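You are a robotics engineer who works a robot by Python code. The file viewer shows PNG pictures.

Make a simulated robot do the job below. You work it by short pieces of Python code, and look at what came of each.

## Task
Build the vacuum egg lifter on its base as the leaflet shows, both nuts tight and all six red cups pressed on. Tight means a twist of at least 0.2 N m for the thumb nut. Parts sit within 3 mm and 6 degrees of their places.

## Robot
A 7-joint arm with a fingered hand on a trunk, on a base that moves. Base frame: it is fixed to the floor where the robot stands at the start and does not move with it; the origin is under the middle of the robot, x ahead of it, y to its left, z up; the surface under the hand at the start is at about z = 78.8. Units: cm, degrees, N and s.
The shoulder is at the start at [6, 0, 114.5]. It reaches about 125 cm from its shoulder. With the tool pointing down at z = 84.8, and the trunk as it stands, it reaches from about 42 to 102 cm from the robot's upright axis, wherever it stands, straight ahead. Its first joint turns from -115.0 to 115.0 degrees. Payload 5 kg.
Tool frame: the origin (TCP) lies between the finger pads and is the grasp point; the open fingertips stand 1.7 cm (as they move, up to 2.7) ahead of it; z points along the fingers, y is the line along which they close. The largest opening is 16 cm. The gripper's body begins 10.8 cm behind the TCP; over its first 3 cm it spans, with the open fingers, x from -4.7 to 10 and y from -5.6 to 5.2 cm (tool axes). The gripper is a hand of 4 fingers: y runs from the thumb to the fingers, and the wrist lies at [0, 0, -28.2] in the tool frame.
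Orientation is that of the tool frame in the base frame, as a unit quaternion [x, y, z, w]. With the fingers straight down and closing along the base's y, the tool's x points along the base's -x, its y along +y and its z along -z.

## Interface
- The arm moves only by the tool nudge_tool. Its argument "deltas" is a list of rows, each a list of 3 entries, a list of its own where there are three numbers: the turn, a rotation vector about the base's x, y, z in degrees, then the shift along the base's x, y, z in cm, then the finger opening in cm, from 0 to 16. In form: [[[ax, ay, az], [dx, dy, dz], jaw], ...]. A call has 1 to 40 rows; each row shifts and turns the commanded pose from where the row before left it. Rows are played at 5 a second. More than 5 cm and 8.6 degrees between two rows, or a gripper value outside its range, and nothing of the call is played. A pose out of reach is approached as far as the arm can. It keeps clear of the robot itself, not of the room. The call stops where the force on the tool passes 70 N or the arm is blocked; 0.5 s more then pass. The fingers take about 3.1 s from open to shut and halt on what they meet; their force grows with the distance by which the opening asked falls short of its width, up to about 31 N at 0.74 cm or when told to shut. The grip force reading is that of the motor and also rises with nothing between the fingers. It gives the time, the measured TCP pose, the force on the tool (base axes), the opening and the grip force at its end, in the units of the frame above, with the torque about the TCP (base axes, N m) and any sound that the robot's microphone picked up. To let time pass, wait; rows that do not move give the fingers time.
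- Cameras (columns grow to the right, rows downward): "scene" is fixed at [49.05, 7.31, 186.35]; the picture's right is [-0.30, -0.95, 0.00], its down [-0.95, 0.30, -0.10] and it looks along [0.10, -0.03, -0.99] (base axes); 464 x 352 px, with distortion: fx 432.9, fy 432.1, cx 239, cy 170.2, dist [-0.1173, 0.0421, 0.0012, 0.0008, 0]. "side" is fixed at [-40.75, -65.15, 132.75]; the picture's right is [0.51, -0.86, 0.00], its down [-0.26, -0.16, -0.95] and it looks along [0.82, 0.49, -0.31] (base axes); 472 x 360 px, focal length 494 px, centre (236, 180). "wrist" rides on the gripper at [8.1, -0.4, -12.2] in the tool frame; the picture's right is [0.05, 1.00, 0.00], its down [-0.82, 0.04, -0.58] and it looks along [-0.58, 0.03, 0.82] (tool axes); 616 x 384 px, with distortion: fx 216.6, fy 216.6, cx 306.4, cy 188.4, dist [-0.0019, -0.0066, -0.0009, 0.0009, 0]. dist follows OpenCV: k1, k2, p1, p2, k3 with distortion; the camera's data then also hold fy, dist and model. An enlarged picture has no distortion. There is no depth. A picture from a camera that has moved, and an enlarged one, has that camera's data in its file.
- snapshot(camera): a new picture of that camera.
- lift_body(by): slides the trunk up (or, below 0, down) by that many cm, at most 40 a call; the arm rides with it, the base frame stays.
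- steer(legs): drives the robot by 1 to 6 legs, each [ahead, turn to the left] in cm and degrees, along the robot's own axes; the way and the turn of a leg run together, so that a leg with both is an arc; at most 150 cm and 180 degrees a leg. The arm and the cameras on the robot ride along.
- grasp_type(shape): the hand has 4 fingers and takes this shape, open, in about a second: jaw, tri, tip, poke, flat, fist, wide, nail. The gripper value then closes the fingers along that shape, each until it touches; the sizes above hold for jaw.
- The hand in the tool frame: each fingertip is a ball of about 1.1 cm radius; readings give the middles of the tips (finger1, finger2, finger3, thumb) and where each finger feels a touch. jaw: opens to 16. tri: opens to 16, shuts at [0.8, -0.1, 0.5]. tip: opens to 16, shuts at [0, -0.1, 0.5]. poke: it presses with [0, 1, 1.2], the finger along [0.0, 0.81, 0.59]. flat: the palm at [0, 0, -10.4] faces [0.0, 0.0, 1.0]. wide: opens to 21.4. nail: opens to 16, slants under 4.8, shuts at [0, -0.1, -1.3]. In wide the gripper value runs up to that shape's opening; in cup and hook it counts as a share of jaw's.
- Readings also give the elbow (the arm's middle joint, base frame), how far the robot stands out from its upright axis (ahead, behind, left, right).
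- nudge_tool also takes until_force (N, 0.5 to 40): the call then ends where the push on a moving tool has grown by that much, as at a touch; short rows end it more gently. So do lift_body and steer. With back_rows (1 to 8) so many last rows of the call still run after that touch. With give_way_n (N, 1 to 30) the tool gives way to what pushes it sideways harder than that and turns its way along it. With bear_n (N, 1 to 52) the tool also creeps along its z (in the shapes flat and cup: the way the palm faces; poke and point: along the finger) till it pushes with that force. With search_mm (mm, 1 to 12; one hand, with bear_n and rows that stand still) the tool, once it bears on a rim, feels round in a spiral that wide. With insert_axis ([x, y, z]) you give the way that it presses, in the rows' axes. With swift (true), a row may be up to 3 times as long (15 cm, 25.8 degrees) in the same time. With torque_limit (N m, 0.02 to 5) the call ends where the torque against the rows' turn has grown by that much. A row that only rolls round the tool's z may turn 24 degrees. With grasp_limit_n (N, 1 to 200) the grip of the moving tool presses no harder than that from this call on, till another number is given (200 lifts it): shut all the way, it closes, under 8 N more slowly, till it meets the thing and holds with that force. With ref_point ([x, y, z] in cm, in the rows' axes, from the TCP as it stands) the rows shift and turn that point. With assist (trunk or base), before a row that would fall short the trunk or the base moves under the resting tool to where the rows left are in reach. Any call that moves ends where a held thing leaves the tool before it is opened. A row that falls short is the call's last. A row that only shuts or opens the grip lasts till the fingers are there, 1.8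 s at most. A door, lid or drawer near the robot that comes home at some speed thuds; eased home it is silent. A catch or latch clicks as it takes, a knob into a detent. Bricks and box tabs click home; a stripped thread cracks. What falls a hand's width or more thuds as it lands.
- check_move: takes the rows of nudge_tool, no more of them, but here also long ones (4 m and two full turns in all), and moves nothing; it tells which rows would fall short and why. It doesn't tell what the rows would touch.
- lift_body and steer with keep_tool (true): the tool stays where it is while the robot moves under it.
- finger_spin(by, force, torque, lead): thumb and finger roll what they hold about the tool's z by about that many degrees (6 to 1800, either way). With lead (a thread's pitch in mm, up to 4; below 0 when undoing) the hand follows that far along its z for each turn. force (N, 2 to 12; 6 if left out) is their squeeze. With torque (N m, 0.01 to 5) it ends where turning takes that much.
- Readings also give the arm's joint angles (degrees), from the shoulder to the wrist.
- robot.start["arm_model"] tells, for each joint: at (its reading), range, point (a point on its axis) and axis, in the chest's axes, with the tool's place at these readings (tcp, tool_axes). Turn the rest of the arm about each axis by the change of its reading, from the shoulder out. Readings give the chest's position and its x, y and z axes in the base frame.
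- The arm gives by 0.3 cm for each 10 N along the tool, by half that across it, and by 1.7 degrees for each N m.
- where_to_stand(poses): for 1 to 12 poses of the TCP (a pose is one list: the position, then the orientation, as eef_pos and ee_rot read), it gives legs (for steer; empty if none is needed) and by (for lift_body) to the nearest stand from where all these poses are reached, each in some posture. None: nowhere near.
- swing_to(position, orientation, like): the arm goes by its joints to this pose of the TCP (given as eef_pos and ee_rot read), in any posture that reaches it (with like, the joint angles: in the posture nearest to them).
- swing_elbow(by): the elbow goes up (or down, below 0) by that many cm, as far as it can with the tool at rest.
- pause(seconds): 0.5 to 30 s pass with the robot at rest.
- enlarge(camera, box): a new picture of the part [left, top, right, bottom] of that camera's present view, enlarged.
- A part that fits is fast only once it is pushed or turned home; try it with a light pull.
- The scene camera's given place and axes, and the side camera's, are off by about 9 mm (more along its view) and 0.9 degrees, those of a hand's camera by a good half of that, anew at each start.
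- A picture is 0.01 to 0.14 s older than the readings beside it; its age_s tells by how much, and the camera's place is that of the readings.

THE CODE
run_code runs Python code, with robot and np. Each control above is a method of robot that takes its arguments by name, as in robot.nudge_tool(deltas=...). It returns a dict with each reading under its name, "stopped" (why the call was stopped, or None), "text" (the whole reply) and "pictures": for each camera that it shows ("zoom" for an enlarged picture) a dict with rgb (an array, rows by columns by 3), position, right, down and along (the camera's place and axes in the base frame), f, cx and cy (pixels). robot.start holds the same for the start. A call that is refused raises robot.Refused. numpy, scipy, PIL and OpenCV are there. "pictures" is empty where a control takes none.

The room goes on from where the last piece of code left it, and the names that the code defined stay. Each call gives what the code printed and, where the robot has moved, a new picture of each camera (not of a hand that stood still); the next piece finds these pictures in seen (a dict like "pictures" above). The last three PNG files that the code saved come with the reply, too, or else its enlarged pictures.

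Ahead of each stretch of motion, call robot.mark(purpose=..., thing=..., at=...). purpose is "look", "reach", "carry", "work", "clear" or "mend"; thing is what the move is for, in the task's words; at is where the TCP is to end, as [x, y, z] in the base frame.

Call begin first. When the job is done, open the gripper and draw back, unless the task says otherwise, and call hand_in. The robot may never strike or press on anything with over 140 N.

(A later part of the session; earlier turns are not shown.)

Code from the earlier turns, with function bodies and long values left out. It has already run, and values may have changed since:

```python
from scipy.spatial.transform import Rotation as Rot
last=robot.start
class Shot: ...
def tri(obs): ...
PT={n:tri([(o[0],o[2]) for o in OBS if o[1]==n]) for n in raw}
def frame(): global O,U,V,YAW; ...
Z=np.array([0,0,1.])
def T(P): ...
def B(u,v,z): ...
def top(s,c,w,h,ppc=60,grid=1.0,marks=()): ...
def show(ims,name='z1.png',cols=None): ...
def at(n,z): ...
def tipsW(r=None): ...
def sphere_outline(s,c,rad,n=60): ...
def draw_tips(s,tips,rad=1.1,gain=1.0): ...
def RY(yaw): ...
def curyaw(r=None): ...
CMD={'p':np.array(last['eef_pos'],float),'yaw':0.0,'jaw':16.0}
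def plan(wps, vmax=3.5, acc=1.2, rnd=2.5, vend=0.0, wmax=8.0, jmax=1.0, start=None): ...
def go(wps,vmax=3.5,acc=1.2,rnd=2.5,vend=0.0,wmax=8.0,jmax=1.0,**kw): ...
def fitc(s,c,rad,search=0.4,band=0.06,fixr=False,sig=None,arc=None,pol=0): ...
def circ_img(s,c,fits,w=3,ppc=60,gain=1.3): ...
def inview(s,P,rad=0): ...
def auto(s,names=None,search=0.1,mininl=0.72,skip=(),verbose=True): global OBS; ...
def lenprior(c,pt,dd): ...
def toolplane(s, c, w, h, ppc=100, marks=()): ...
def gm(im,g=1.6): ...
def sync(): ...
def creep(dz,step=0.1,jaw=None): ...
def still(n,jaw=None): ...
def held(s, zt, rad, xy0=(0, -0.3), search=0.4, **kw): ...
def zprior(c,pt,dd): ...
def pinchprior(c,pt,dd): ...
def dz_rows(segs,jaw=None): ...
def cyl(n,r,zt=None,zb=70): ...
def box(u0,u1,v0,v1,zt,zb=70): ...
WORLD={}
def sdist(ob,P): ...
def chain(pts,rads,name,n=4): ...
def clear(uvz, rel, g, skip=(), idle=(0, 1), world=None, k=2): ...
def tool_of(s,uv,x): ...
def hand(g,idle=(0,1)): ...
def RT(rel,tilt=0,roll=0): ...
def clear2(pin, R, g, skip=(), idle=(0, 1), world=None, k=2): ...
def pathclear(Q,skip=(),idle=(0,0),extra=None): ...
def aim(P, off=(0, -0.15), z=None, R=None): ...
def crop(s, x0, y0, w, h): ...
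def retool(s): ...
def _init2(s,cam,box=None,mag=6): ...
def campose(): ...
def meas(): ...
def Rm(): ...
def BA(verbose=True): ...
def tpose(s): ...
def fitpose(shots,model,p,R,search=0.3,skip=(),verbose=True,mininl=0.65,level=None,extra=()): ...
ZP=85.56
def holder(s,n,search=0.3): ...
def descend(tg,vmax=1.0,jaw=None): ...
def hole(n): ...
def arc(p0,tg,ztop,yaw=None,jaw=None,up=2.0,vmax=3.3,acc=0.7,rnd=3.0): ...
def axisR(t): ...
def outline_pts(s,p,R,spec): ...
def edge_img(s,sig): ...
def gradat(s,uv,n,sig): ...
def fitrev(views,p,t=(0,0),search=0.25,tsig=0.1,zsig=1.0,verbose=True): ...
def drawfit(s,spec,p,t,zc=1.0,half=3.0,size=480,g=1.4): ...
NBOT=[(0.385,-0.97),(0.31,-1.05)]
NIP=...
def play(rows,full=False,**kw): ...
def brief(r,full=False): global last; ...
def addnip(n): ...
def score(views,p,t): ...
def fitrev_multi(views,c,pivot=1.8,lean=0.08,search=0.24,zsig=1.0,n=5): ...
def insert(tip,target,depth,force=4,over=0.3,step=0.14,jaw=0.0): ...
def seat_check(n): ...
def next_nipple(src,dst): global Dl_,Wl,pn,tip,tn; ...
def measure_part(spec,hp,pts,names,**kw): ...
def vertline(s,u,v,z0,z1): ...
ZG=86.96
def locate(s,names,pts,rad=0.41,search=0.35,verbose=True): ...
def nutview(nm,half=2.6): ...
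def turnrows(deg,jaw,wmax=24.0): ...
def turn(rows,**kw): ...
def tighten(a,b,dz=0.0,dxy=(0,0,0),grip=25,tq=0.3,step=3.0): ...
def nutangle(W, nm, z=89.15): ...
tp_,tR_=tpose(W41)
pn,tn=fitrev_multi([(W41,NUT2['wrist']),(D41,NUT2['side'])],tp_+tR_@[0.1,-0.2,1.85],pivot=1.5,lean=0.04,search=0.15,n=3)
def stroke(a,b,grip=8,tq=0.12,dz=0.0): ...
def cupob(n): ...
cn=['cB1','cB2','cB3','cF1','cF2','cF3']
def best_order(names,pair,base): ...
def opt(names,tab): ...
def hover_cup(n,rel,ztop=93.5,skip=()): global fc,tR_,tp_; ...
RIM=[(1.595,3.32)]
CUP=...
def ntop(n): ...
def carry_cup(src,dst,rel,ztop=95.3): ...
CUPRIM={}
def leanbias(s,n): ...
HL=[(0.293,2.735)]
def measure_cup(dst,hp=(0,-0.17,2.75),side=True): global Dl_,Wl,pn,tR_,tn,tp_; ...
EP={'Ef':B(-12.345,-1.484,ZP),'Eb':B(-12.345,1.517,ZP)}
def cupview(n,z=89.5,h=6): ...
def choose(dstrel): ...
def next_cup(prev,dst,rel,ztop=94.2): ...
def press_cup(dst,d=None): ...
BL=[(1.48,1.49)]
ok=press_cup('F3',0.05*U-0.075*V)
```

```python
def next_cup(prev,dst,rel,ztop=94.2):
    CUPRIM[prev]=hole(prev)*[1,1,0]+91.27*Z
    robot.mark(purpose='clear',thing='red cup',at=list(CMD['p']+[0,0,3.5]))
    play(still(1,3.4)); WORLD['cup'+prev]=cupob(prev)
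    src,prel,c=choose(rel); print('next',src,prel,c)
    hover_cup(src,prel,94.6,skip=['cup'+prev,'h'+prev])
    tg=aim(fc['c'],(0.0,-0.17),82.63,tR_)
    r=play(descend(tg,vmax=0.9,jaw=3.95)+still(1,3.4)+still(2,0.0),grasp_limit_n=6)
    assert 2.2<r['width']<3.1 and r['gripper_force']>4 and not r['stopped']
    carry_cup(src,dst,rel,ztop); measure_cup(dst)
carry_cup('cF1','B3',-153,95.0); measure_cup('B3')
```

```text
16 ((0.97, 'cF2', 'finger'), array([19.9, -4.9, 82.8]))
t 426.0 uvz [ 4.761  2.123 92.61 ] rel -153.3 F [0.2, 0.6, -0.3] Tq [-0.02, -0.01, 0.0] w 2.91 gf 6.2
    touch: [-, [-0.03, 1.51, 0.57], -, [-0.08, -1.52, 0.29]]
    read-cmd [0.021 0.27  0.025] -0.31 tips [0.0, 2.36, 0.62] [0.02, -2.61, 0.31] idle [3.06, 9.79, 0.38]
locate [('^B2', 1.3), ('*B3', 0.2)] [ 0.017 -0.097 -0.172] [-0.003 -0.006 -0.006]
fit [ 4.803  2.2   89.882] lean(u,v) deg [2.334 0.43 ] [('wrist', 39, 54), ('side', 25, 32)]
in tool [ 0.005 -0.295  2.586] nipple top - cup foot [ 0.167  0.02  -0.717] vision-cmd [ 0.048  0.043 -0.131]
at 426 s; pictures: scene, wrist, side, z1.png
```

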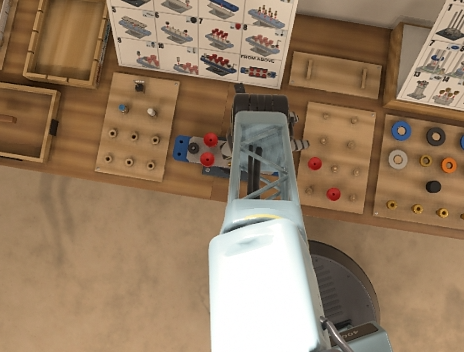

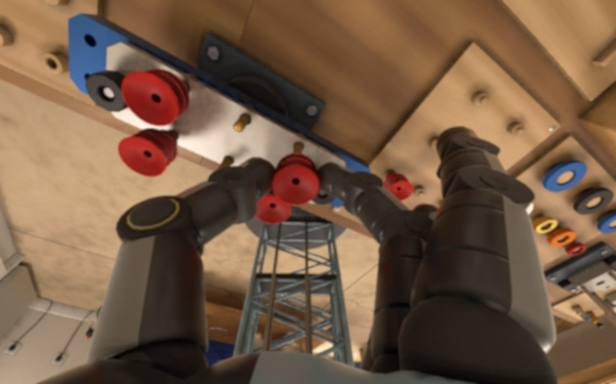

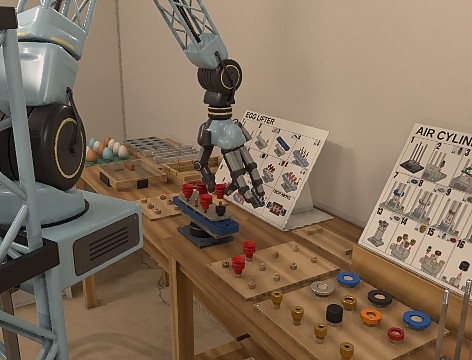

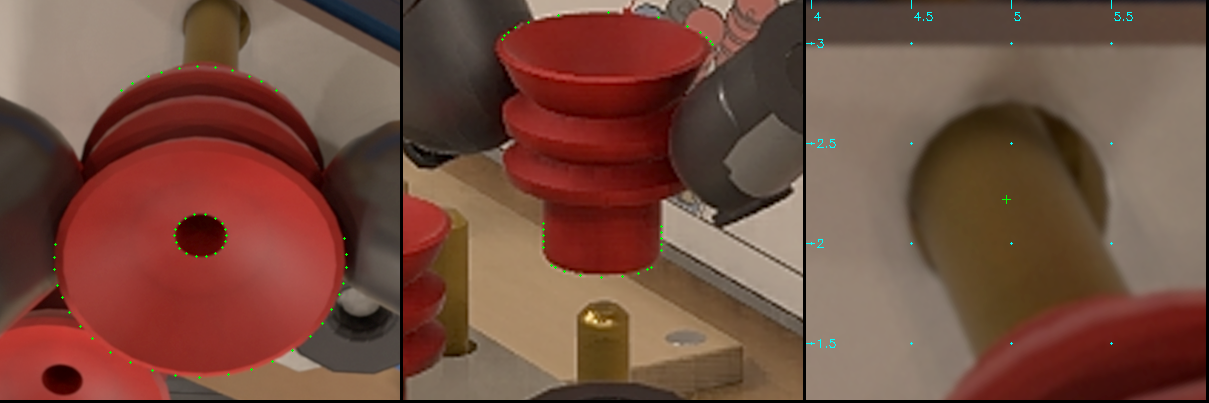

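```python
CMD['p'][2]+=0.13
ok=press_cup('B3',0.13*U-0.04*V); print(ok)
if ok: next_cup('B3','F2',-105,95.4)
```

```text
t 428.0 uvz [ 4.922  2.161 91.57 ] rel -153.3 F [0.8, 0.6, 2.8] Tq [0.02, 0.0, -0.03] w 2.79 gf 20.3
    touch: [-, [-0.02, 1.48, 0.44], -, [-0.12, -1.53, 0.28]] | stopped in row 7: the force on the tool changed by as much as was asked; the commanded pose now lies on the row's line, as far along as the tool got
    read-cmd [0.036 0.144 0.   ] -0.27 tips [-0.02, 2.31, 0.52] [0.05, -2.41, 0.35] idle [2.97, 9.55, 0.39]
foot z 88.87458562985208
False
at 428 s; pictures: scene, wrist, side, z2.png
```

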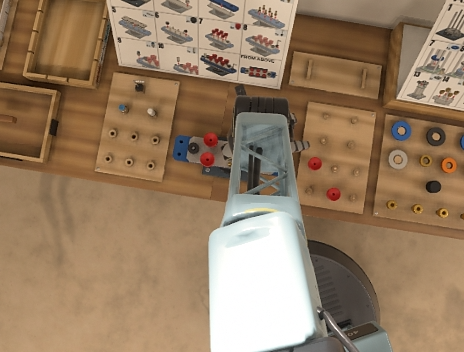

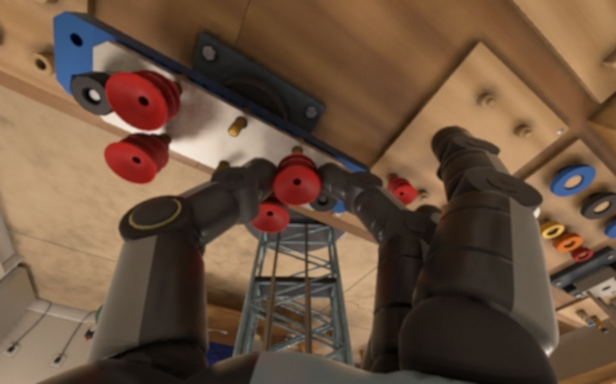

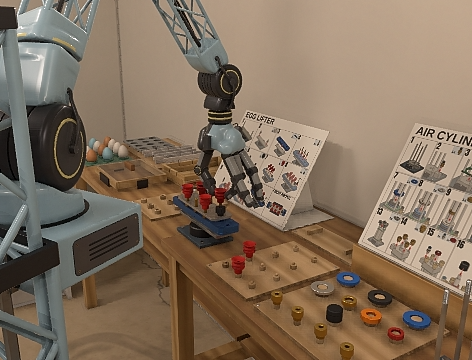

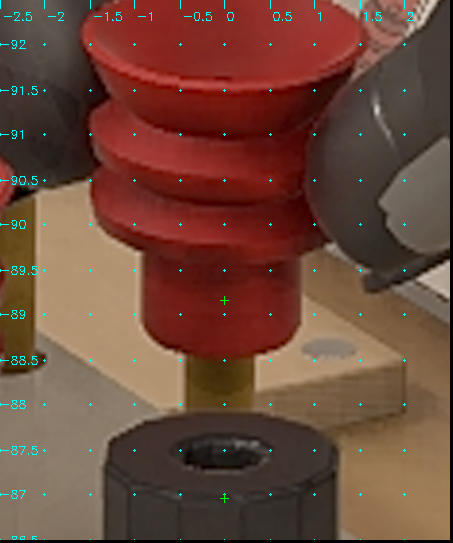

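```python
W=Shot('wrist',[60,0,440,260]); D=Shot('side',[180,160,258,220])
for n in('B1','F1'):
    f=fitc(D,CUPRIM[n],1.595,search=0.2); print(n,None if f is None else (T(f['c']),f['r'],f['inl']))
S=Shot('scene',[170,125,247,183])
for n in('B1','F1'):
    f=fitc(S,CUPRIM[n],1.595,search=0.2); print(n,T(f['c']),f['r'],f['inl']); CUPRIM[n]=f['c']
locate(W,['^B2','rimB1','rimF1','Eb','boltL','boltR'],[hole('B2')+3.42*Z,CUPRIM['B1'],CUPRIM['F1'],EP['Eb'],PT['boltBL'],PT['boltBR']],[0.385,1.595,1.595,0.41,0.53,0.53],search=0.3)
tp_,tR_=tpose(W); c=tp_+tR_@[0,-0.2,2.7]
pn,tn=fitrev_multi([(W,CUP['wrist']),(D,CUP['side'])],c,pivot=2.25,lean=0.05,search=0.18,n=3); print((pn-tp_)@tR_,T(ntop('B3'))-T(pn))
show([drawfit(W,CUP['wrist'],pn,tn,2.0,2.6,500,1.3),drawfit(D,CUP['side'],pn,tn,0.9,3,500,1.3),gm(top(W,hole('B3')*[1,1,0]+ZG*Z,2,2,250,0.5,[hole('B3')*[1,1,0]+ZG*Z]),1.2)])
```

```text
B1 (array([-4.949,  2.129, 91.27 ]), np.float64(1.6219093291922084), np.float64(0.5))
F1 (array([-4.923, -2.295, 91.27 ]), np.float64(1.6042926629108003), np.float64(0.7916666666666666))
B1 [-5.035  2.146 91.27 ] 1.5961494527996671 0.8888888888888888
F1 [-5.018 -2.26  91.27 ] 1.5903821313312532 0.7638888888888888
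locate [('^B2', 5.7), ('rimB1', 3.8), ('rimF1', 0.4), ('Eb', 1.7)] [-0.003 -0.065  0.068] [-0.221 -0.04  -0.158]
fit [ 5.079  2.096 88.913] lean(u,v) deg [3.175 0.948] [('wrist', 40, 54), ('side', 27, 32)]
[-0.179 -0.272  2.767] [-0.109  0.124  0.252]
at 428 s; pictures: z1.png
```

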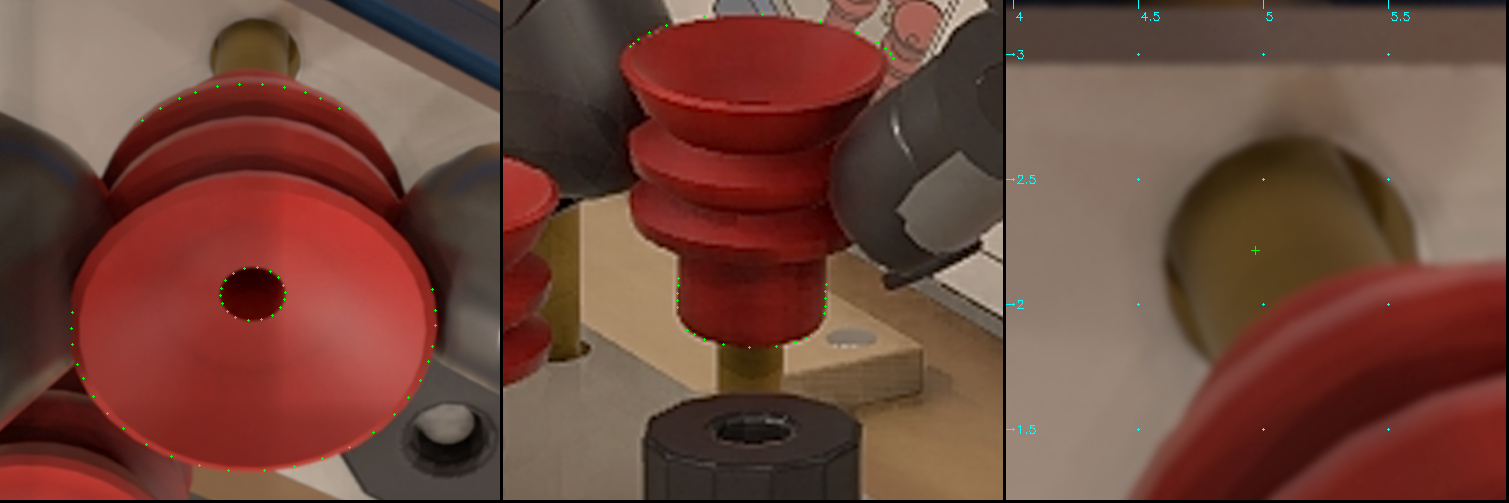

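```python
robot.mark(purpose='work',thing='red cup',at=list(hole('B3')*[1,1,0]+[0,0,90.6]))
r=play(still(6,0.0),True,bear_n=12,search_mm=2)
show(cupview('B3'))
```

```text
t: 431.3
eef_pos: [59.88, -0.29, 90.59]
ee_rot: [1.0, -0.007, -0.002, 0.005]
wrist_force: [-0.2, 0.5, 2.8]
mean force: [1.13, 2.14, 4.34]
torque: [-0.04, -0.01, -0.02]
width: 2.79
gripper_force: 20.2
shape: tip
fingertips: [[2.97, 9.55, 0.39], [-0.08, 2.25, 0.51], [-3.02, 10.25, 0.18], [0.05, -2.41, 0.35]]
touch: [-, [-0.01, 1.44, 0.52], -, [-0.04, -1.48, 0.28]]
joint angles: [-22.0, 30.5, -26.3, 122.1, 23.5, 32.5, 69.5]
elbow: [33.59, 8.67, 155.39]
joints allow a turn about the tool's z of: [140.0, -320.0]
the tool went since the first touch: [0.05, 0.05, -0.1]
trunk travel left (down, up): [-50.0, 49.0]
robot x, y, heading: [0.05, -0.02, 0.2]
stands out: [70.5, 31.0, 35.0, 35.0]
chest position: [-0.0, -0.02, 114.38]
chest axes: [[1.0, 0.0, 0.0001], [0.0, 1.0, -0.0002], [-0.0001, 0.0002, 1.0]]
heard: snap
stopped in row 6: it sank and bears again, or is held from two sides; the commanded pose is now the measured one
    read-cmd [0. 0. 0.] 0.00 tips [-0.08, 2.25, 0.51] [0.05, -2.41, 0.35] idle [2.97, 9.55, 0.39]
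at 431 s; pictures: scene, wrist, side, z1.png
```

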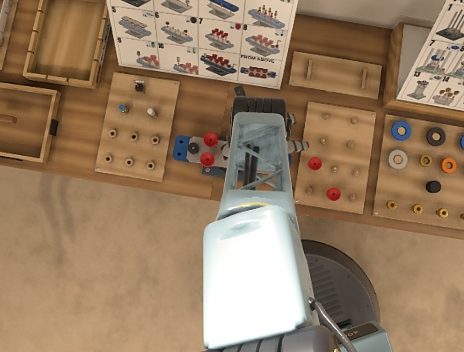

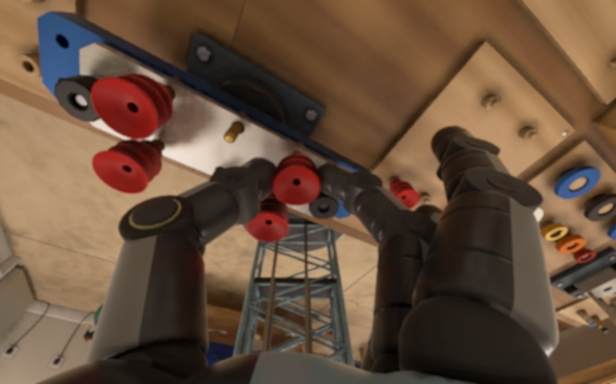

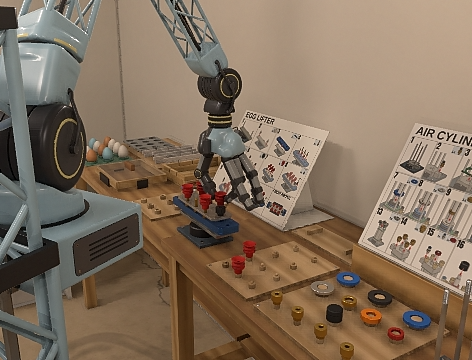

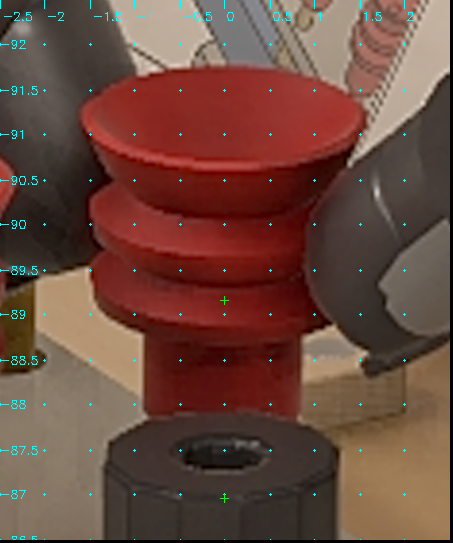

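```python
def tilt_now():
    a=(Rm()[:,2]+Rot.from_quat(last['ee_rot']).as_matrix()[:,2])/2; return np.degrees(np.cross(a,-Z))
print(tilt_now())
_plan=plan; PEND=[None]
def plan(*a,**k):
    rows,Q=_plan(*a,**k)
    if PEND[0] is not None:
        rows[2][0][0]+=float(PEND[0][0]); rows[2][0][1]+=float(PEND[0][1]); PEND[0]=None
    return rows,Q
PEND[0]=tilt_now()
next_cup('B3','F2',-105,95.4); print(tilt_now())
```

```text
[ 0.625 -0.267  0.   ]
t 432.3 uvz [ 4.936  2.135 90.37 ] rel -153.4 F [1.1, -0.7, -0.4] Tq [0.02, 0.03, 0.01] w 3.2 gf 0.1
    mean force: [0.52, 0.1, 2.25]
    read-cmd [-0.029 -0.012 -0.154] -0.08 tips [0.01, 2.48, 0.58] [0.03, -2.74, 0.22] idle [3.01, 9.83, 0.31]
next cF2 -105 3.02
14 ((1.22, 'cupF3', 'thumb'), array([ 5. ,  2.2, 90.9])) at grip [(3.02, 'cB1', 'idle')]
t 435.5 uvz [25.234 -4.921 86.07 ] rel -105.0 F [0.0, 0.4, 0.6] Tq [-0.03, 0.01, 0.01] w 3.37 gf 0.1
    read-cmd [-0.046 -0.019 -0.204] 0.02 tips [0.0, 2.83, 0.7] [-0.03, -3.02, 0.33] idle [3.01, 12.36, -1.3]
locate [('cF2', 0.1)] [ 0.16   0.013 -0.035] [ 0.001 -0.008 -0.001]
cup in tool [ 0.049 -0.287  2.907] 1.587 0.93 vision-cmd [ 0.072 -0.144 -0.213]
t 438.6 uvz [25.118 -4.891 82.74 ] rel -105.0 F [-0.1, -0.2, -0.5] Tq [-0.03, -0.01, 0.01] w 2.57 gf 6.4
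    mean force: [-0.02, 0.17, 0.14] | touch: [-, [0.05, 1.5, 0.59], -, [0.04, -1.52, 0.45]]
    read-cmd [0.079 0.133 0.162] 0.01 tips [-0.02, 2.28, 0.64] [0.07, -2.51, 0.3] idle [3.04, 10.4, 0.15]
19 ((1.62, 'cupB3', 'idle'), array([ 0. , -2. , 92.6]))
t 442.7 uvz [-0.218 -2.307 92.74 ] rel -105.1 F [0.8, -0.2, 0.4] Tq [-0.03, 0.03, -0.02] w 2.57 gf 6.0
    touch: [-, [-0.01, 1.52, 0.54], -, [0.04, -1.52, 0.43]]
    read-cmd [-0.101  0.166  0.129] -0.04 tips [-0.02, 2.28, 0.64] [0.07, -2.51, 0.3] idle [2.98, 10.06, 0.26]
locate [('rimB1', 0.4), ('rimF1', 1.5), ('*F2', 2.3)] [ 0.065  0.037 -0.094] [-0.022 -0.484  0.119]
fit [-0.044 -2.206 89.821] lean(u,v) deg [0.642 1.168] [('wrist', 41, 54), ('side', 28, 32)]
in tool [-0.043 -0.201  2.803] nipple top - cup foot [ 0.014  0.026 -0.656] vision-cmd [0.014 0.029 0.025]
[-0.185 -0.071  0.   ]
at 443 s; pictures: scene, wrist, side, z1.png
```

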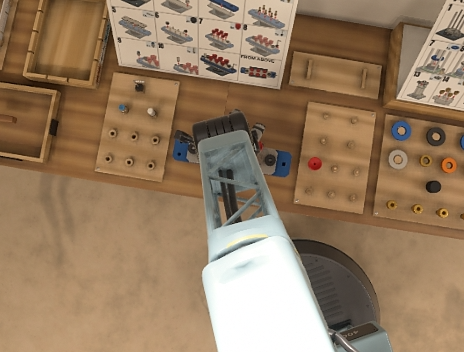

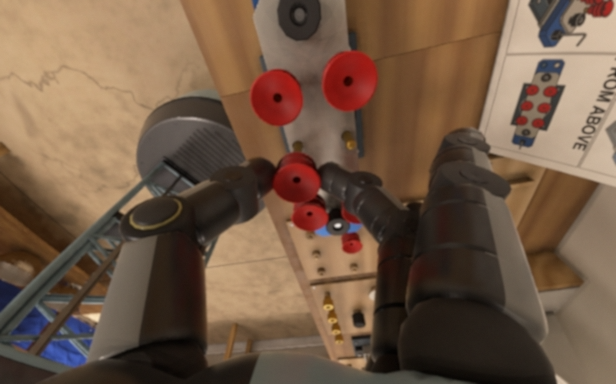

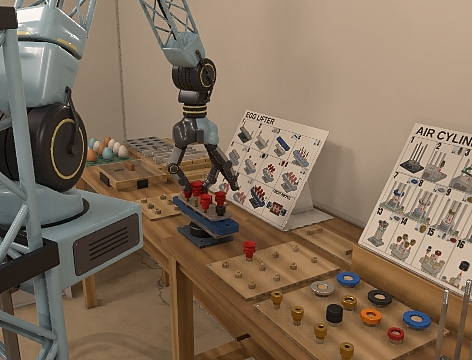

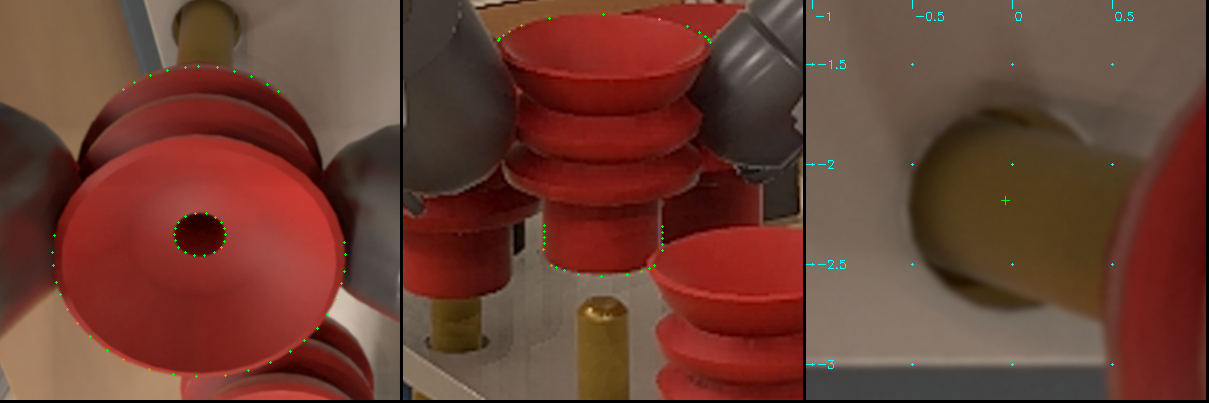

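```python
import inspect
ok=press_cup('F2'); print(ok)
```

```text
t 446.2 uvz [-0.245 -2.321 90.72 ] rel -105.0 F [0.5, 0.9, 1.4] Tq [-0.03, -0.03, -0.03] w 2.42 gf 19.9
    touch: [-, [-0.06, 1.48, 0.54], -, [-0.01, -1.49, 0.42]] | heard: snap | stopped in row 15: the force on the tool changed by as much as was asked; the commanded pose now lies on the row's line, as far along as the tool got
    read-cmd [-0.089  0.202  0.   ] -0.03 tips [-0.04, 2.11, 0.55] [-0.02, -2.35, 0.39] idle [3.02, 9.34, 0.45]
foot z 88.00301039725301
True
at 446 s; pictures: scene, wrist, side, z2.png
```

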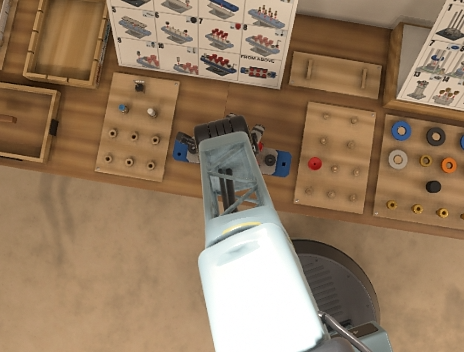

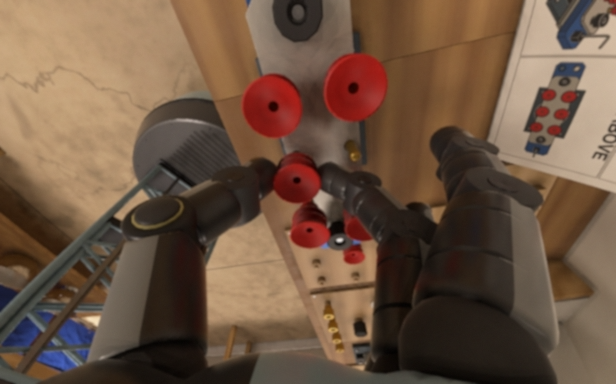

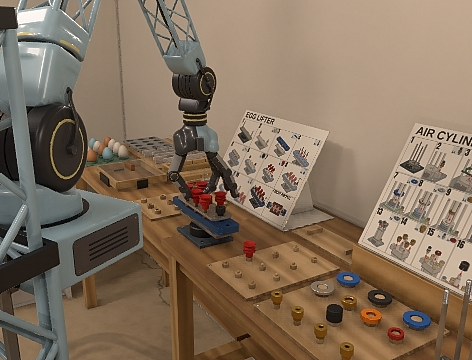

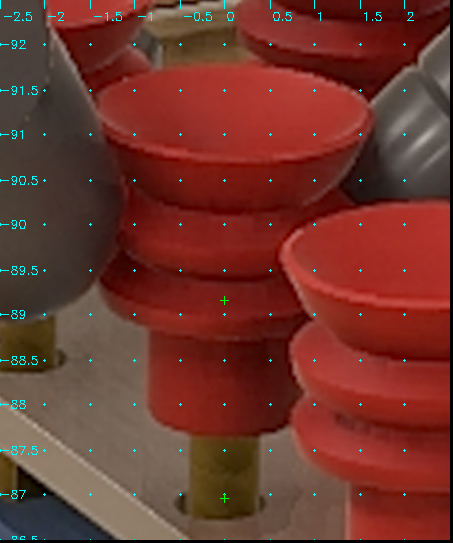

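```python
W2=dict(WORLD); W2['cupF2']=cupob('F2')
print(cupob('F2'))
hb=T(hole('B2'))
for rel in range(-180,181,6):
    Rr=RY(YAW+rel).as_matrix(); q=T(aim(hole('B2'),(0,-0.17),90.72,Rr))
    print(rel,clear(q,rel,2.45,skip=['hB2','hxB2'],idle=(0,1),world=W2,k=2),clear(q,rel,3.4,skip=['hB2','hxB2'],idle=(0,1),world=W2,k=1))
print(last['joints'] if 'joints' in last else last.keys())
```

```text
('c', 0, -2.2, 1.6, 91.3, 89.0)
-180 [(-1.01, 'cupB3', 'finger'), (-0.87, 'cupB1', 'thumb')] [(-1.33, 'cupB3', 'finger')]
-174 [(-0.96, 'cupB3', 'finger'), (-0.84, 'cupB1', 'thumb')] [(-1.33, 'cupB3', 'finger')]
-168 [(-0.85, 'cupB3', 'finger'), (-0.74, 'cupB1', 'thumb')] [(-1.19, 'cupB3', 'finger')]
-162 [(-0.73, 'cupB3', 'finger'), (-0.58, 'cupB1', 'thumb')] [(-0.9, 'cupB1', 'thumb')]
-156 [(-0.45, 'cupB3', 'finger'), (-0.36, 'cupB1', 'thumb')] [(-0.63, 'cupB1', 'thumb')]
-150 [(-0.12, 'cupB1', 'thumb'), (-0.11, 'cupB3', 'finger')] [(-0.32, 'cupB1', 'thumb')]
-144 [(0.15, 'cupB1', 'thumb'), (0.26, 'cupB3', 'finger')] [(0.02, 'cupB1', 'thumb')]
-138 [(0.34, 'cupF2', 'thumb'), (0.44, 'cupB1', 'thumb')] [(0.2, 'cupF1', 'thumb')]
-132 [(0.04, 'cupF2', 'thumb'), (0.66, 'cupF1', 'thumb')] [(0.02, 'cupF2', 'thumb')]
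-126 [(-0.26, 'cupF2', 'thumb'), (0.75, 'cupF1', 'thumb')] [(-0.33, 'cupF2', 'thumb')]
-120 [(-0.54, 'cupF2', 'thumb'), (0.9, 'cupF1', 'thumb')] [(-0.67, 'cupF2', 'thumb')]
-114 [(-0.8, 'cupF2', 'thumb'), (1.01, 'hF2', 'thumb')] [(-0.99, 'cupF2', 'thumb')]
-108 [(-1.02, 'cupF2', 'thumb'), (0.87, 'hF2', 'thumb')] [(-1.18, 'cupF2', 'thumb')]
-102 [(-1.16, 'cupF2', 'thumb'), (0.75, 'hF2', 'thumb')] [(-1.4, 'cupF2', 'thumb')]
-96 [(-1.18, 'cupF2', 'thumb'), (0.68, 'hF2', 'thumb')] [(-1.56, 'cupF2', 'thumb')]
-90 [(-1.18, 'cupF2', 'thumb'), (0.66, 'hF2', 'thumb')] [(-1.62, 'cupF2', 'thumb')]
-84 [(-1.18, 'cupF2', 'thumb'), (0.68, 'hF2', 'thumb')] [(-1.57, 'cupF2', 'thumb')]
-78 [(-1.16, 'cupF2', 'thumb'), (0.74, 'hF2', 'thumb')] [(-1.42, 'cupF2', 'thumb')]
-72 [(-1.04, 'cupF2', 'thumb'), (0.85, 'hF2', 'thumb')] [(-1.2, 'cupF2', 'thumb')]
-66 [(-0.83, 'cupF2', 'thumb'), (0.99, 'hF2', 'thumb')] [(-1.02, 'cupF2', 'thumb')]
-60 [(-0.57, 'cupF2', 'thumb'), (0.95, 'cupF3', 'thumb')] [(-0.71, 'cupF2', 'thumb')]
-54 [(-0.29, 'cupF2', 'thumb'), (0.8, 'cupF3', 'thumb')] [(-0.37, 'cupF2', 'thumb')]
-48 [(0.0, 'cupF2', 'thumb'), (0.7, 'cupF3', 'thumb')] [(-0.02, 'cupF2', 'thumb')]
-42 [(0.3, 'cupF2', 'thumb'), (0.49, 'cupB3', 'thumb')] [(0.24, 'cupF3', 'thumb')]
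-36 [(0.2, 'cupB3', 'thumb'), (0.22, 'cupB1', 'finger')] [(0.06, 'cupB3', 'thumb')]
-30 [(-0.15, 'cupB1', 'finger'), (-0.07, 'cupB3', 'thumb')] [(-0.27, 'cupB3', 'thumb')]
-24 [(-0.49, 'cupB1', 'finger'), (-0.31, 'cupB3', 'thumb')] [(-0.61, 'cupB1', 'finger')]
-18 [(-0.76, 'cupB1', 'finger'), (-0.52, 'cupB3', 'thumb')] [(-0.93, 'cupB1', 'finger')]
-12 [(-0.87, 'cupB1', 'finger'), (-0.68, 'cupB3', 'thumb')] [(-1.24, 'cupB1', 'finger')]
-6 [(-1.02, 'cupB1', 'finger'), (-0.78, 'cupB3', 'thumb')] [(-1.33, 'cupB1', 'finger')]
0 [(-1.07, 'cupB1', 'finger'), (-0.81, 'cupB3', 'thumb')] [(-1.33, 'cupB1', 'finger')]
6 [(-1.03, 'cupB1', 'finger'), (-0.78, 'cupB3', 'thumb')] [(-1.33, 'cupB1', 'finger')]
12 [(-0.88, 'cupB1', 'finger'), (-0.67, 'cupB3', 'thumb')] [(-1.26, 'cupB1', 'finger')]
18 [(-0.78, 'cupB1', 'finger'), (-0.51, 'cupB3', 'thumb')] [(-0.95, 'cupB1', 'finger')]
24 [(-0.51, 'cupB1', 'finger'), (-0.29, 'cupB3', 'thumb')] [(-0.63, 'cupB1', 'finger')]
30 [(-0.18, 'cupB1', 'finger'), (-0.05, 'cupB3', 'thumb')] [(-0.25, 'cupB1', 'finger')]
36 [(-0.04, 'nutL', 'idle'), (0.1, 'cupF1', 'finger')] [(-0.21, 'cupF1', 'finger')]
42 [(0.06, 'cupF1', 'finger'), (0.21, 'nutL', 'idle')] [(-0.25, 'cupF1', 'finger')]
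48 [(0.11, 'cupF1', 'finger'), (0.23, 'cupF2', 'finger')] [(-0.2, 'cupF1', 'finger')]
54 [(-0.11, 'cupF2', 'finger'), (0.25, 'cupF1', 'finger')] [(-0.12, 'cupF2', 'finger')]
60 [(-0.46, 'cupF2', 'finger'), (0.34, 'cupF1', 'idle')] [(-0.51, 'cupF2', 'finger')]
66 [(-0.78, 'cupF2', 'finger'), (0.45, 'cupF1', 'idle')] [(-0.91, 'cupF2', 'finger')]
72 [(-1.09, 'cupF2', 'finger'), (0.76, 'cupF1', 'idle')] [(-1.29, 'cupF2', 'finger')]
78 [(-1.33, 'cupF2', 'finger'), (0.77, 'hF2', 'finger')] [(-1.38, 'cupF2', 'finger')]
84 [(-1.33, 'cupF2', 'finger'), (0.69, 'hF2', 'finger')] [(-1.59, 'cupF2', 'finger')]
90 [(-1.33, 'cupF2', 'finger'), (0.66, 'hF2', 'finger')] [(-1.67, 'cupF2', 'finger')]
96 [(-1.33, 'cupF2', 'finger'), (0.68, 'hF2', 'finger')] [(-1.61, 'cupF2', 'finger')]
102 [(-1.33, 'cupF2', 'finger'), (0.76, 'hF2', 'finger')] [(-1.42, 'cupF2', 'finger')]
108 [(-1.13, 'cupF2', 'finger'), (0.75, 'cupF3', 'idle')] [(-1.33, 'cupF2', 'finger')]
114 [(-0.83, 'cupF2', 'finger'), (0.43, 'cupF3', 'idle')] [(-0.96, 'cupF2', 'finger')]
120 [(-0.5, 'cupF2', 'finger'), (0.3, 'cupF3', 'idle')] [(-0.56, 'cupF2', 'finger')]
126 [(-0.16, 'cupF2', 'finger'), (0.29, 'cupF3', 'finger')] [(-0.17, 'cupF2', 'finger')]
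132 [(0.15, 'cupF3', 'finger'), (0.19, 'cupF2', 'finger')] [(-0.17, 'cupF3', 'finger')]
138 [(0.09, 'cupF3', 'finger'), (0.2, 'nutR', 'idle')] [(-0.23, 'cupF3', 'finger')]
144 [(-0.04, 'nutR', 'idle'), (0.13, 'cupF3', 'finger')] [(-0.19, 'cupF3', 'finger')]
150 [(-0.14, 'cupB3', 'finger'), (-0.1, 'cupB1', 'thumb')] [(-0.29, 'cupB1', 'thumb')]
156 [(-0.48, 'cupB3', 'finger'), (-0.35, 'cupB1', 'thumb')] [(-0.61, 'cupB1', 'thumb')]
162 [(-0.75, 'cupB3', 'finger'), (-0.56, 'cupB1', 'thumb')] [(-0.91, 'cupB3', 'finger')]
168 [(-0.85, 'cupB3', 'finger'), (-0.73, 'cupB1', 'thumb')] [(-1.21, 'cupB3', 'finger')]
174 [(-0.97, 'cupB3', 'finger'), (-0.83, 'cupB1', 'thumb')] [(-1.33, 'cupB3', 'finger')]
180 [(-1.01, 'cupB3', 'finger'), (-0.87, 'cupB1', 'thumb')] [(-1.33, 'cupB3', 'finger')]
dict_keys(['stopped', 'text', 't', 'eef_pos', 'ee_rot', 'wrist_force', 'torque', 'width', 'gripper_force', 'shape', 'fingertips', 'touch', 'joint angles', 'elbow', "joints allow a turn about the tool's z of", 'trunk travel left (down, up)', 'robot x, y, heading', 'stands out', 'chest position', 'chest axes', 'heard', 'stopped in row 15', 'pictures'])
at 446 s; pictures: none, as the robot has not moved
```

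```python
next_cup('F2','B2',-138,95.4)
```

```text
t 447.7 uvz [-0.227 -2.312 90.67 ] rel -105.0 F [0.3, -0.4, 0.1] Tq [-0.01, -0.01, -0.01] w 3.4 gf 0.1
    mean force: [-0.39, 0.41, 0.79]
    read-cmd [-0.085  0.186 -0.05 ] -0.04 tips [-0.02, 2.66, 0.56] [-0.03, -2.99, 0.34] idle [3.0, 11.69, -0.82]
next cB1 -129 0.87
13 ((0.69, 'hB2', 'finger'), array([-0. , -2. , 91.1])) at grip [(0.87, 'pg4p', 'idle')]
t 450.7 uvz [19.837  1.359 86.15 ] rel -128.7 F [-0.3, -0.4, 0.6] Tq [0.04, 0.01, 0.02] w 3.52 gf 0.0
    read-cmd [-0.121  0.091 -0.084] 0.24 tips [0.04, 2.79, 0.61] [-0.03, -2.99, 0.34] idle [2.99, 12.54, -1.42]
locate [('cB1', 0.1)] [ 0.037 -0.073 -0.006] [-0.006 -0.004 -0.   ]
cup in tool [ 0.025 -0.185  3.1  ] 1.593 0.96 vision-cmd [-0.007 -0.052 -0.023]
t 454.1 uvz [19.652  1.454 82.53 ] rel -128.7 F [-0.7, -0.4, 0.3] Tq [-0.01, -0.01, 0.01] w 2.58 gf 6.2
    mean force: [-0.02, -0.19, 0.13] | touch: [-, [-0.09, 1.45, 0.61], -, [0.1, -1.5, 0.25]]
    read-cmd [-0.063  0.245  0.035] 0.22 tips [-0.01, 2.23, 0.55] [-0.04, -2.61, 0.39] idle [2.97, 10.82, -0.18]
17 ((0.63, 'cupF2', 'thumb'), array([ 0.1,  2.3, 92.6]))
t 457.8 uvz [-0.212  2.112 92.57 ] rel -138.0 F [0.0, 0.5, 0.3] Tq [0.02, 0.02, 0.0] w 2.58 gf 5.9
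    touch: [-, [-0.09, 1.37, 0.62], -, [0.06, -1.51, 0.28]]
    read-cmd [-0.001  0.182 -0.036] 0.09 tips [-0.01, 2.23, 0.55] [-0.04, -2.61, 0.39] idle [3.07, 10.68, -0.07]
locate [('rimB1', 1.3), ('rimF3', 0.1), ('*B2', 2.1)] [ 0.01  -0.039  0.031] [ 0.055 -0.114  0.266]
fit [-0.004  2.194 89.866] lean(u,v) deg [-0.271  1.322] [('wrist', 53, 54), ('side', 26, 32)]
in tool [-0.097 -0.227  2.723] nipple top - cup foot [-0.026  0.026 -0.701] vision-cmd [ 0.063 -0.05  -0.011]
at 458 s; pictures: scene, wrist, side, z1.png
```

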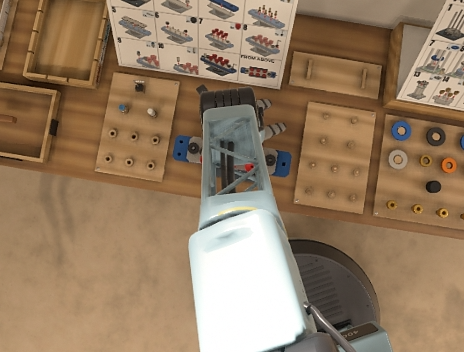

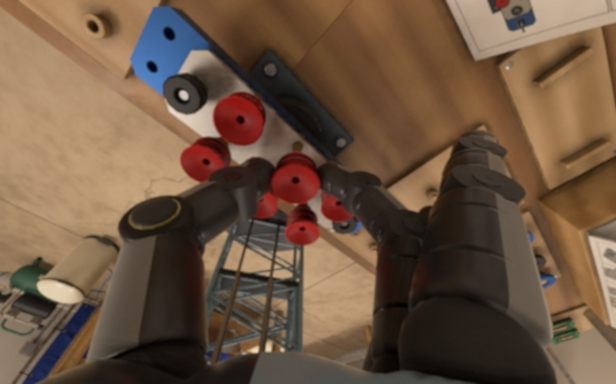

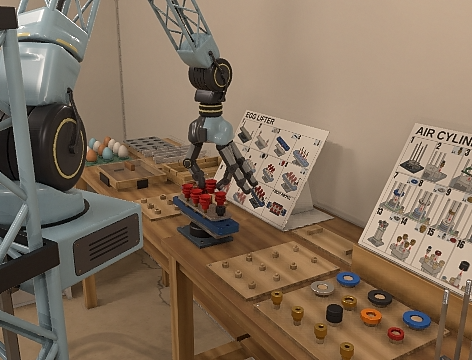

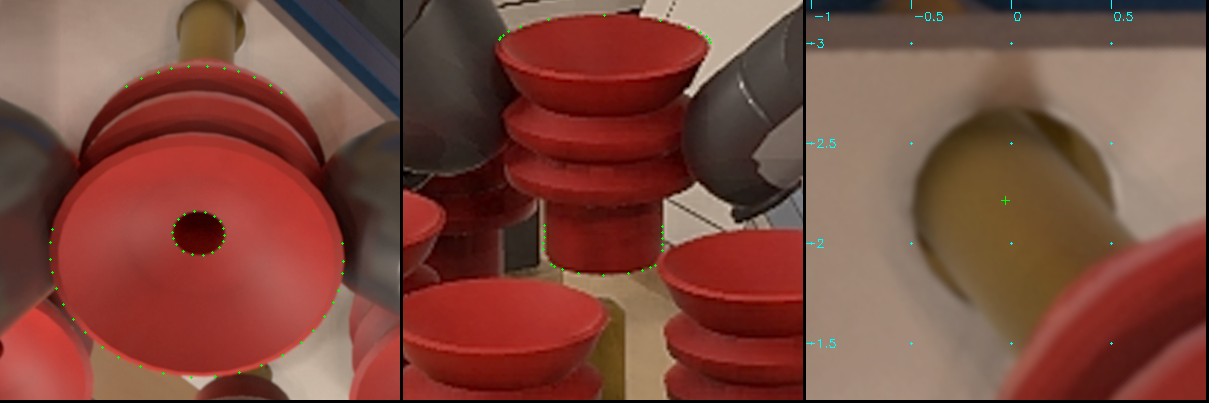

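```python
ok=press_cup('B2'); print(ok)
```

```text
t 461.3 uvz [-0.029  2.106 90.6  ] rel -138.0 F [-0.3, 0.4, 1.2] Tq [-0.02, -0.01, -0.02] w 2.45 gf 19.6
    touch: [-, [-0.03, 1.34, 0.58], -, [0.07, -1.58, 0.23]] | heard: snap | stopped in row 15: the force on the tool changed by as much as was asked; the commanded pose now lies on the row's line, as far along as the tool got
    read-cmd [-0.142  0.156  0.   ] -0.02 tips [-0.01, 2.23, 0.55] [0.07, -2.49, 0.39] idle [3.07, 10.68, -0.07]
foot z 87.83949925837294
True
at 461 s; pictures: scene, wrist, side, z2.png
```

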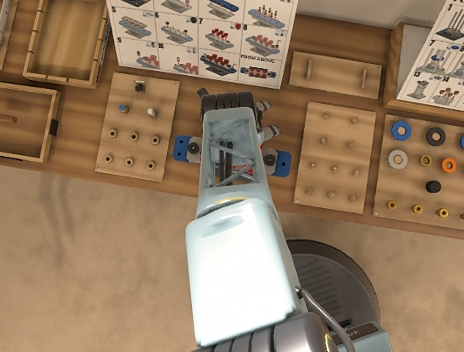

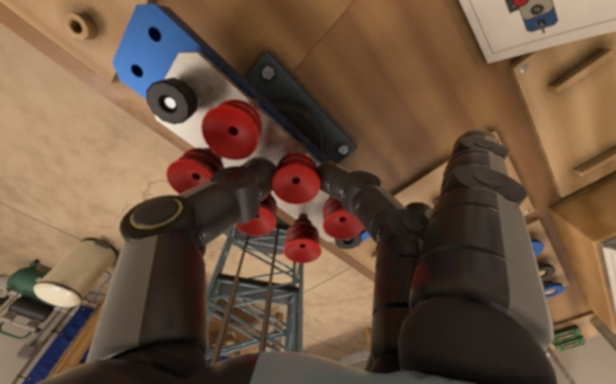

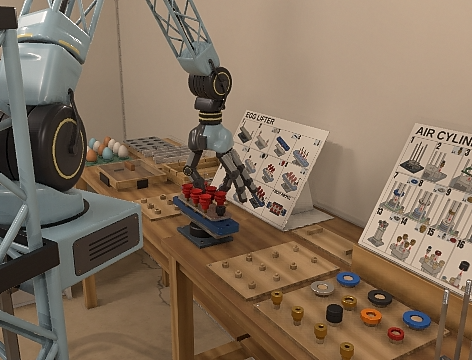

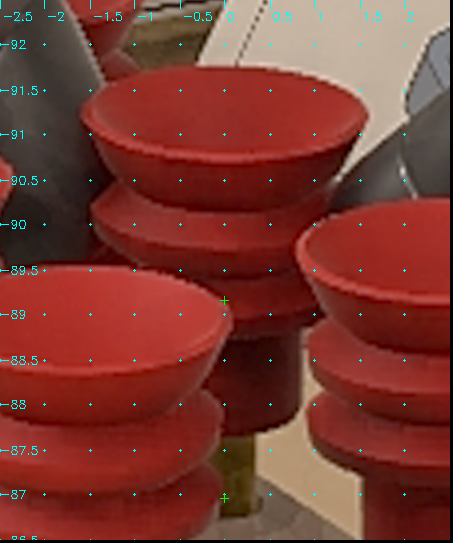

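```python
CUPRIM['B2']=hole('B2')*[1,1,0]+91.27*Z
a=robot.enlarge(camera='scene',box=[112,30,200,85])['pictures']['zoom']['rgb']
b=robot.enlarge(camera='scene',box=[195,35,290,90])['pictures']['zoom']['rgb']
c=robot.enlarge(camera='scene',box=[105,70,180,130])['pictures']['zoom']['rgb']
from PIL import Image
Image.fromarray(a).save('z1.png');Image.fromarray(b).save('z2.png');Image.fromarray(c).save('z3.png')
print(a.shape)
print({k:WORLD[k] for k in ['hook','hookrod','hookrod2','fit','sil','nutR','grey','blue','leaf','leaf2','crate','tray']})
print(last['joint angles'],last["joints allow a turn about the tool's z of"])
print(NIP, NBOT)
```

```text
(354, 464, 3)
{'hook': ('c', np.float64(-25.72591856244847), np.float64(13.7970462671599), 1.1, np.float64(81.70525001058891), 70), 'hookrod': ('b', -24.5, 13.8, (1.5, 0.20000000000000018), 87, 86.4), 'hookrod2': ('c', np.float64(-25.72591856244847), np.float64(13.7970462671599), 0.2, 87, 70), 'fit': ('c', np.float64(-29.003371879784748), np.float64(7.974632851826764), 0.75, np.float64(82.32675636525443), 70), 'sil': ('c', np.float64(-21.403477373393695), np.float64(7.908437936121441), 0.72, np.float64(83.57592508813354), 70), 'nutR': ('c', np.float64(8.798601312023699), np.float64(-2.6372775488921354e-15), 1.3, 89.16, 70), 'grey': ('b', 0.0, 0.0, (10.3, 3.0), 86.96, 86.3), 'blue': ('b', 0.0, 0.0, (13.85, 3.0), 85.56, 83.7), 'leaf': ('l', -33.1, 9.0, 19.5, 78.6), 'leaf2': ('l', 35.3, 80, 20.5, 84.5), 'crate': ('b', -48.5, 28.5, (11.5, 16.5), 84, 70), 'tray': ('b', -57.65, 0.75, (12.350000000000001, 9.75), 82.5, 70)}
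[-20.5, 31.0, -19.8, 118.9, 18.9, 32.9, 62.7] [150.0, -310.0]
{'wrist': [('side', 0.385, 2.9, 3.35, 4), ('cap', [(0.385, 3.42), (0.33, 3.54), (0.23, 3.6)], -80, 80, 11), ('cap', [(0.385, -0.97), (0.31, -1.05)], 125, 235, 11)], 'side': [('side', 0.385, 2.9, 3.35, 4), ('cap', [(0.385, 3.42), (0.33, 3.54), (0.23, 3.6)], -60, 60, 7), ('side', 0.385, -0.9, -0.3, 6), ('cap', [(0.385, -0.97), (0.31, -1.05)], 140, 220, 7)]} [(0.385, -0.97), (0.31, -1.05)]
at 461 s; pictures: z1.png, z2.png, z3.png
```

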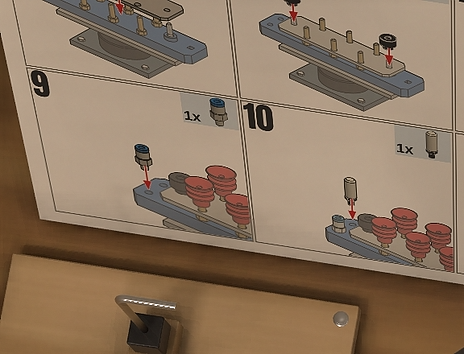

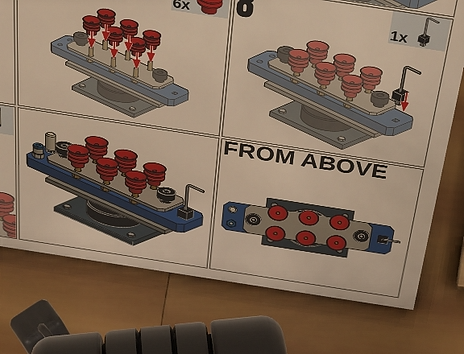

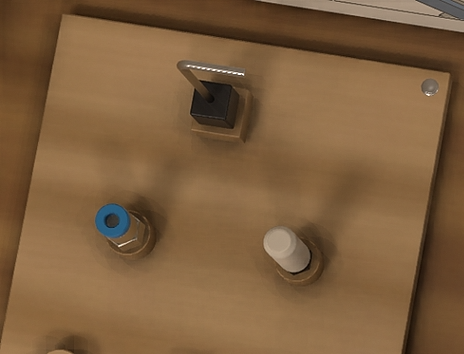

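```python
WORLD['cupB2']=cupob('B2')
Rr=RY(YAW+90).as_matrix()
hk=PT['hook']
for z in (85,83,81.8):
    q=T(aim(hk,(0,-0.15),z,Rr)); print(z,clear(q,90,3.2,skip=['hook'],idle=(0,1),k=3))
HS=B(12.27,0.03,ZP)
for z in (90,88.5,87.3):
    q=T(aim(HS,(0,-0.15),z,Rr)); print(z,clear(q,90,1.3,idle=(0,1),k=3),clear(q,90,3.0,idle=(0,1),k=3))
p0=CMD['p'].copy(); a=p0.copy(); a[2]=95.0
tg=aim(hk,(0,-0.15),85.0,Rr); b=tg.copy(); b[2]=91.5
m=B(-13,7,95.0)
sv=dict(CMD); CMD['jaw']=3.3
rows,Q=plan([(a,),(m,YAW-24),(b,YAW+90,3.2),(tg,)],vmax=3.6,acc=0.9,rnd=2.5,wmax=8.4)
CMD.update(sv)
print(len(rows)); print(np.c_[T(Q[:,:3]),Q[:,3]-YAW,Q[:,4]].round(1))
print(pathclear(Q,skip=['cupB2','hB2']))
print(robot.check_move(deltas=rows)['text'])
```

```text
85 [(1.36, 'hookrod2', 'thumb'), (1.85, 'hookrod', 'thumb'), (2.18, 'sil', 'idle')]
83 [(1.36, 'hookrod2', 'thumb'), (1.56, 'sil', 'idle'), (1.78, 'fit', 'idle')]
81.8 [(1.3, 'sil', 'idle'), (1.36, 'hookrod2', 'thumb'), (1.38, 'fit', 'idle')]
90 [(1.35, 'nutR', 'thumb'), (1.95, 'grey', 'thumb'), (2.32, 'studR', 'thumb')] [(1.81, 'nutR', 'thumb'), (1.95, 'grey', 'thumb'), (2.69, 'blue', 'thumb')]
88.5 [(0.95, 'grey', 'thumb'), (1.19, 'blue', 'thumb'), (1.32, 'nutR', 'thumb')] [(0.95, 'grey', 'thumb'), (1.19, 'blue', 'thumb'), (1.79, 'nutR', 'thumb')]
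87.3 [(-0.01, 'blue', 'thumb'), (0.67, 'grey', 'thumb'), (1.32, 'nutR', 'thumb')] [(-0.01, 'blue', 'thumb'), (0.67, 'grey', 'thumb'), (1.79, 'nutR', 'thumb')]
34
[[   0.1    2.4   90.6 -138.     3.3]
 [   0.1    2.4   91.2 -138.     3.3]
 [   0.1    2.4   92.7 -138.     3.3]
 [  -0.4    2.6   94.3 -133.6    3.3]
 [  -1.3    2.9   94.9 -125.9    3.3]
 [  -2.3    3.3   95.  -117.6    3.3]
 [  -3.2    3.6   95.  -109.3    3.3]
 [  -4.2    3.9   95.  -100.9    3.3]
 [  -5.1    4.3   95.   -92.6    3.3]
 [  -6.1    4.6   95.   -84.3    3.3]
 [  -7.     4.9   95.   -76.     3.3]
 [  -8.     5.3   95.   -67.7    3.3]
 [  -8.9    5.6   95.   -59.4    3.3]
 [  -9.9    5.9   95.   -51.     3.3]
 [ -10.9    6.3   95.   -42.7    3.3]
 [ -11.8    6.6   95.   -34.4    3.3]
 [ -12.7    7.    94.9  -26.1    3.3]
 [ -13.7    7.4   94.7  -17.8    3.3]
 [ -14.6    7.9   94.5   -9.5    3.3]
 [ -15.5    8.4   94.3   -1.1    3.3]
 [ -16.5    8.8   94.     7.2    3.3]
 [ -17.4    9.3   93.8   15.5    3.3]
 [ -18.3    9.8   93.5   23.8    3.3]
 [ -19.2   10.3   93.3   32.1    3.3]
 [ -20.2   10.8   93.    40.5    3.2]
 [ -21.1   11.3   92.8   48.8    3.2]
 [ -22.    11.8   92.5   57.1    3.2]
 [ -23.    12.3   92.3   65.4    3.2]
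 [ -23.9   12.8   92.    73.7    3.2]
 [ -24.8   13.3   91.4   81.9    3.2]
 [ -25.5   13.7   90.2   88.6    3.2]
 [ -25.7   13.8   88.    90.     3.2]
 [ -25.7   13.8   86.4   90.     3.2]
 [ -25.7   13.8   85.4   90.     3.2]
 [ -25.7   13.8   85.    90.     3.2]]
[((0.32, 'cupB1', 'thumb'), array([ 0.1,  2.4, 90.9])), ((0.37, 'cupB1', 'thumb'), array([ 0.1,  2.4, 91.2]))]
every row is in reach
fingertips at the last pose, as now bent (base frame): [[73.2, 24.0, 84.9], [82.1, 22.7, 84.2], [77.0, 28.8, 84.4], [86.3, 20.6, 84.4]]
at 461 s; pictures: scene, wrist, side
```

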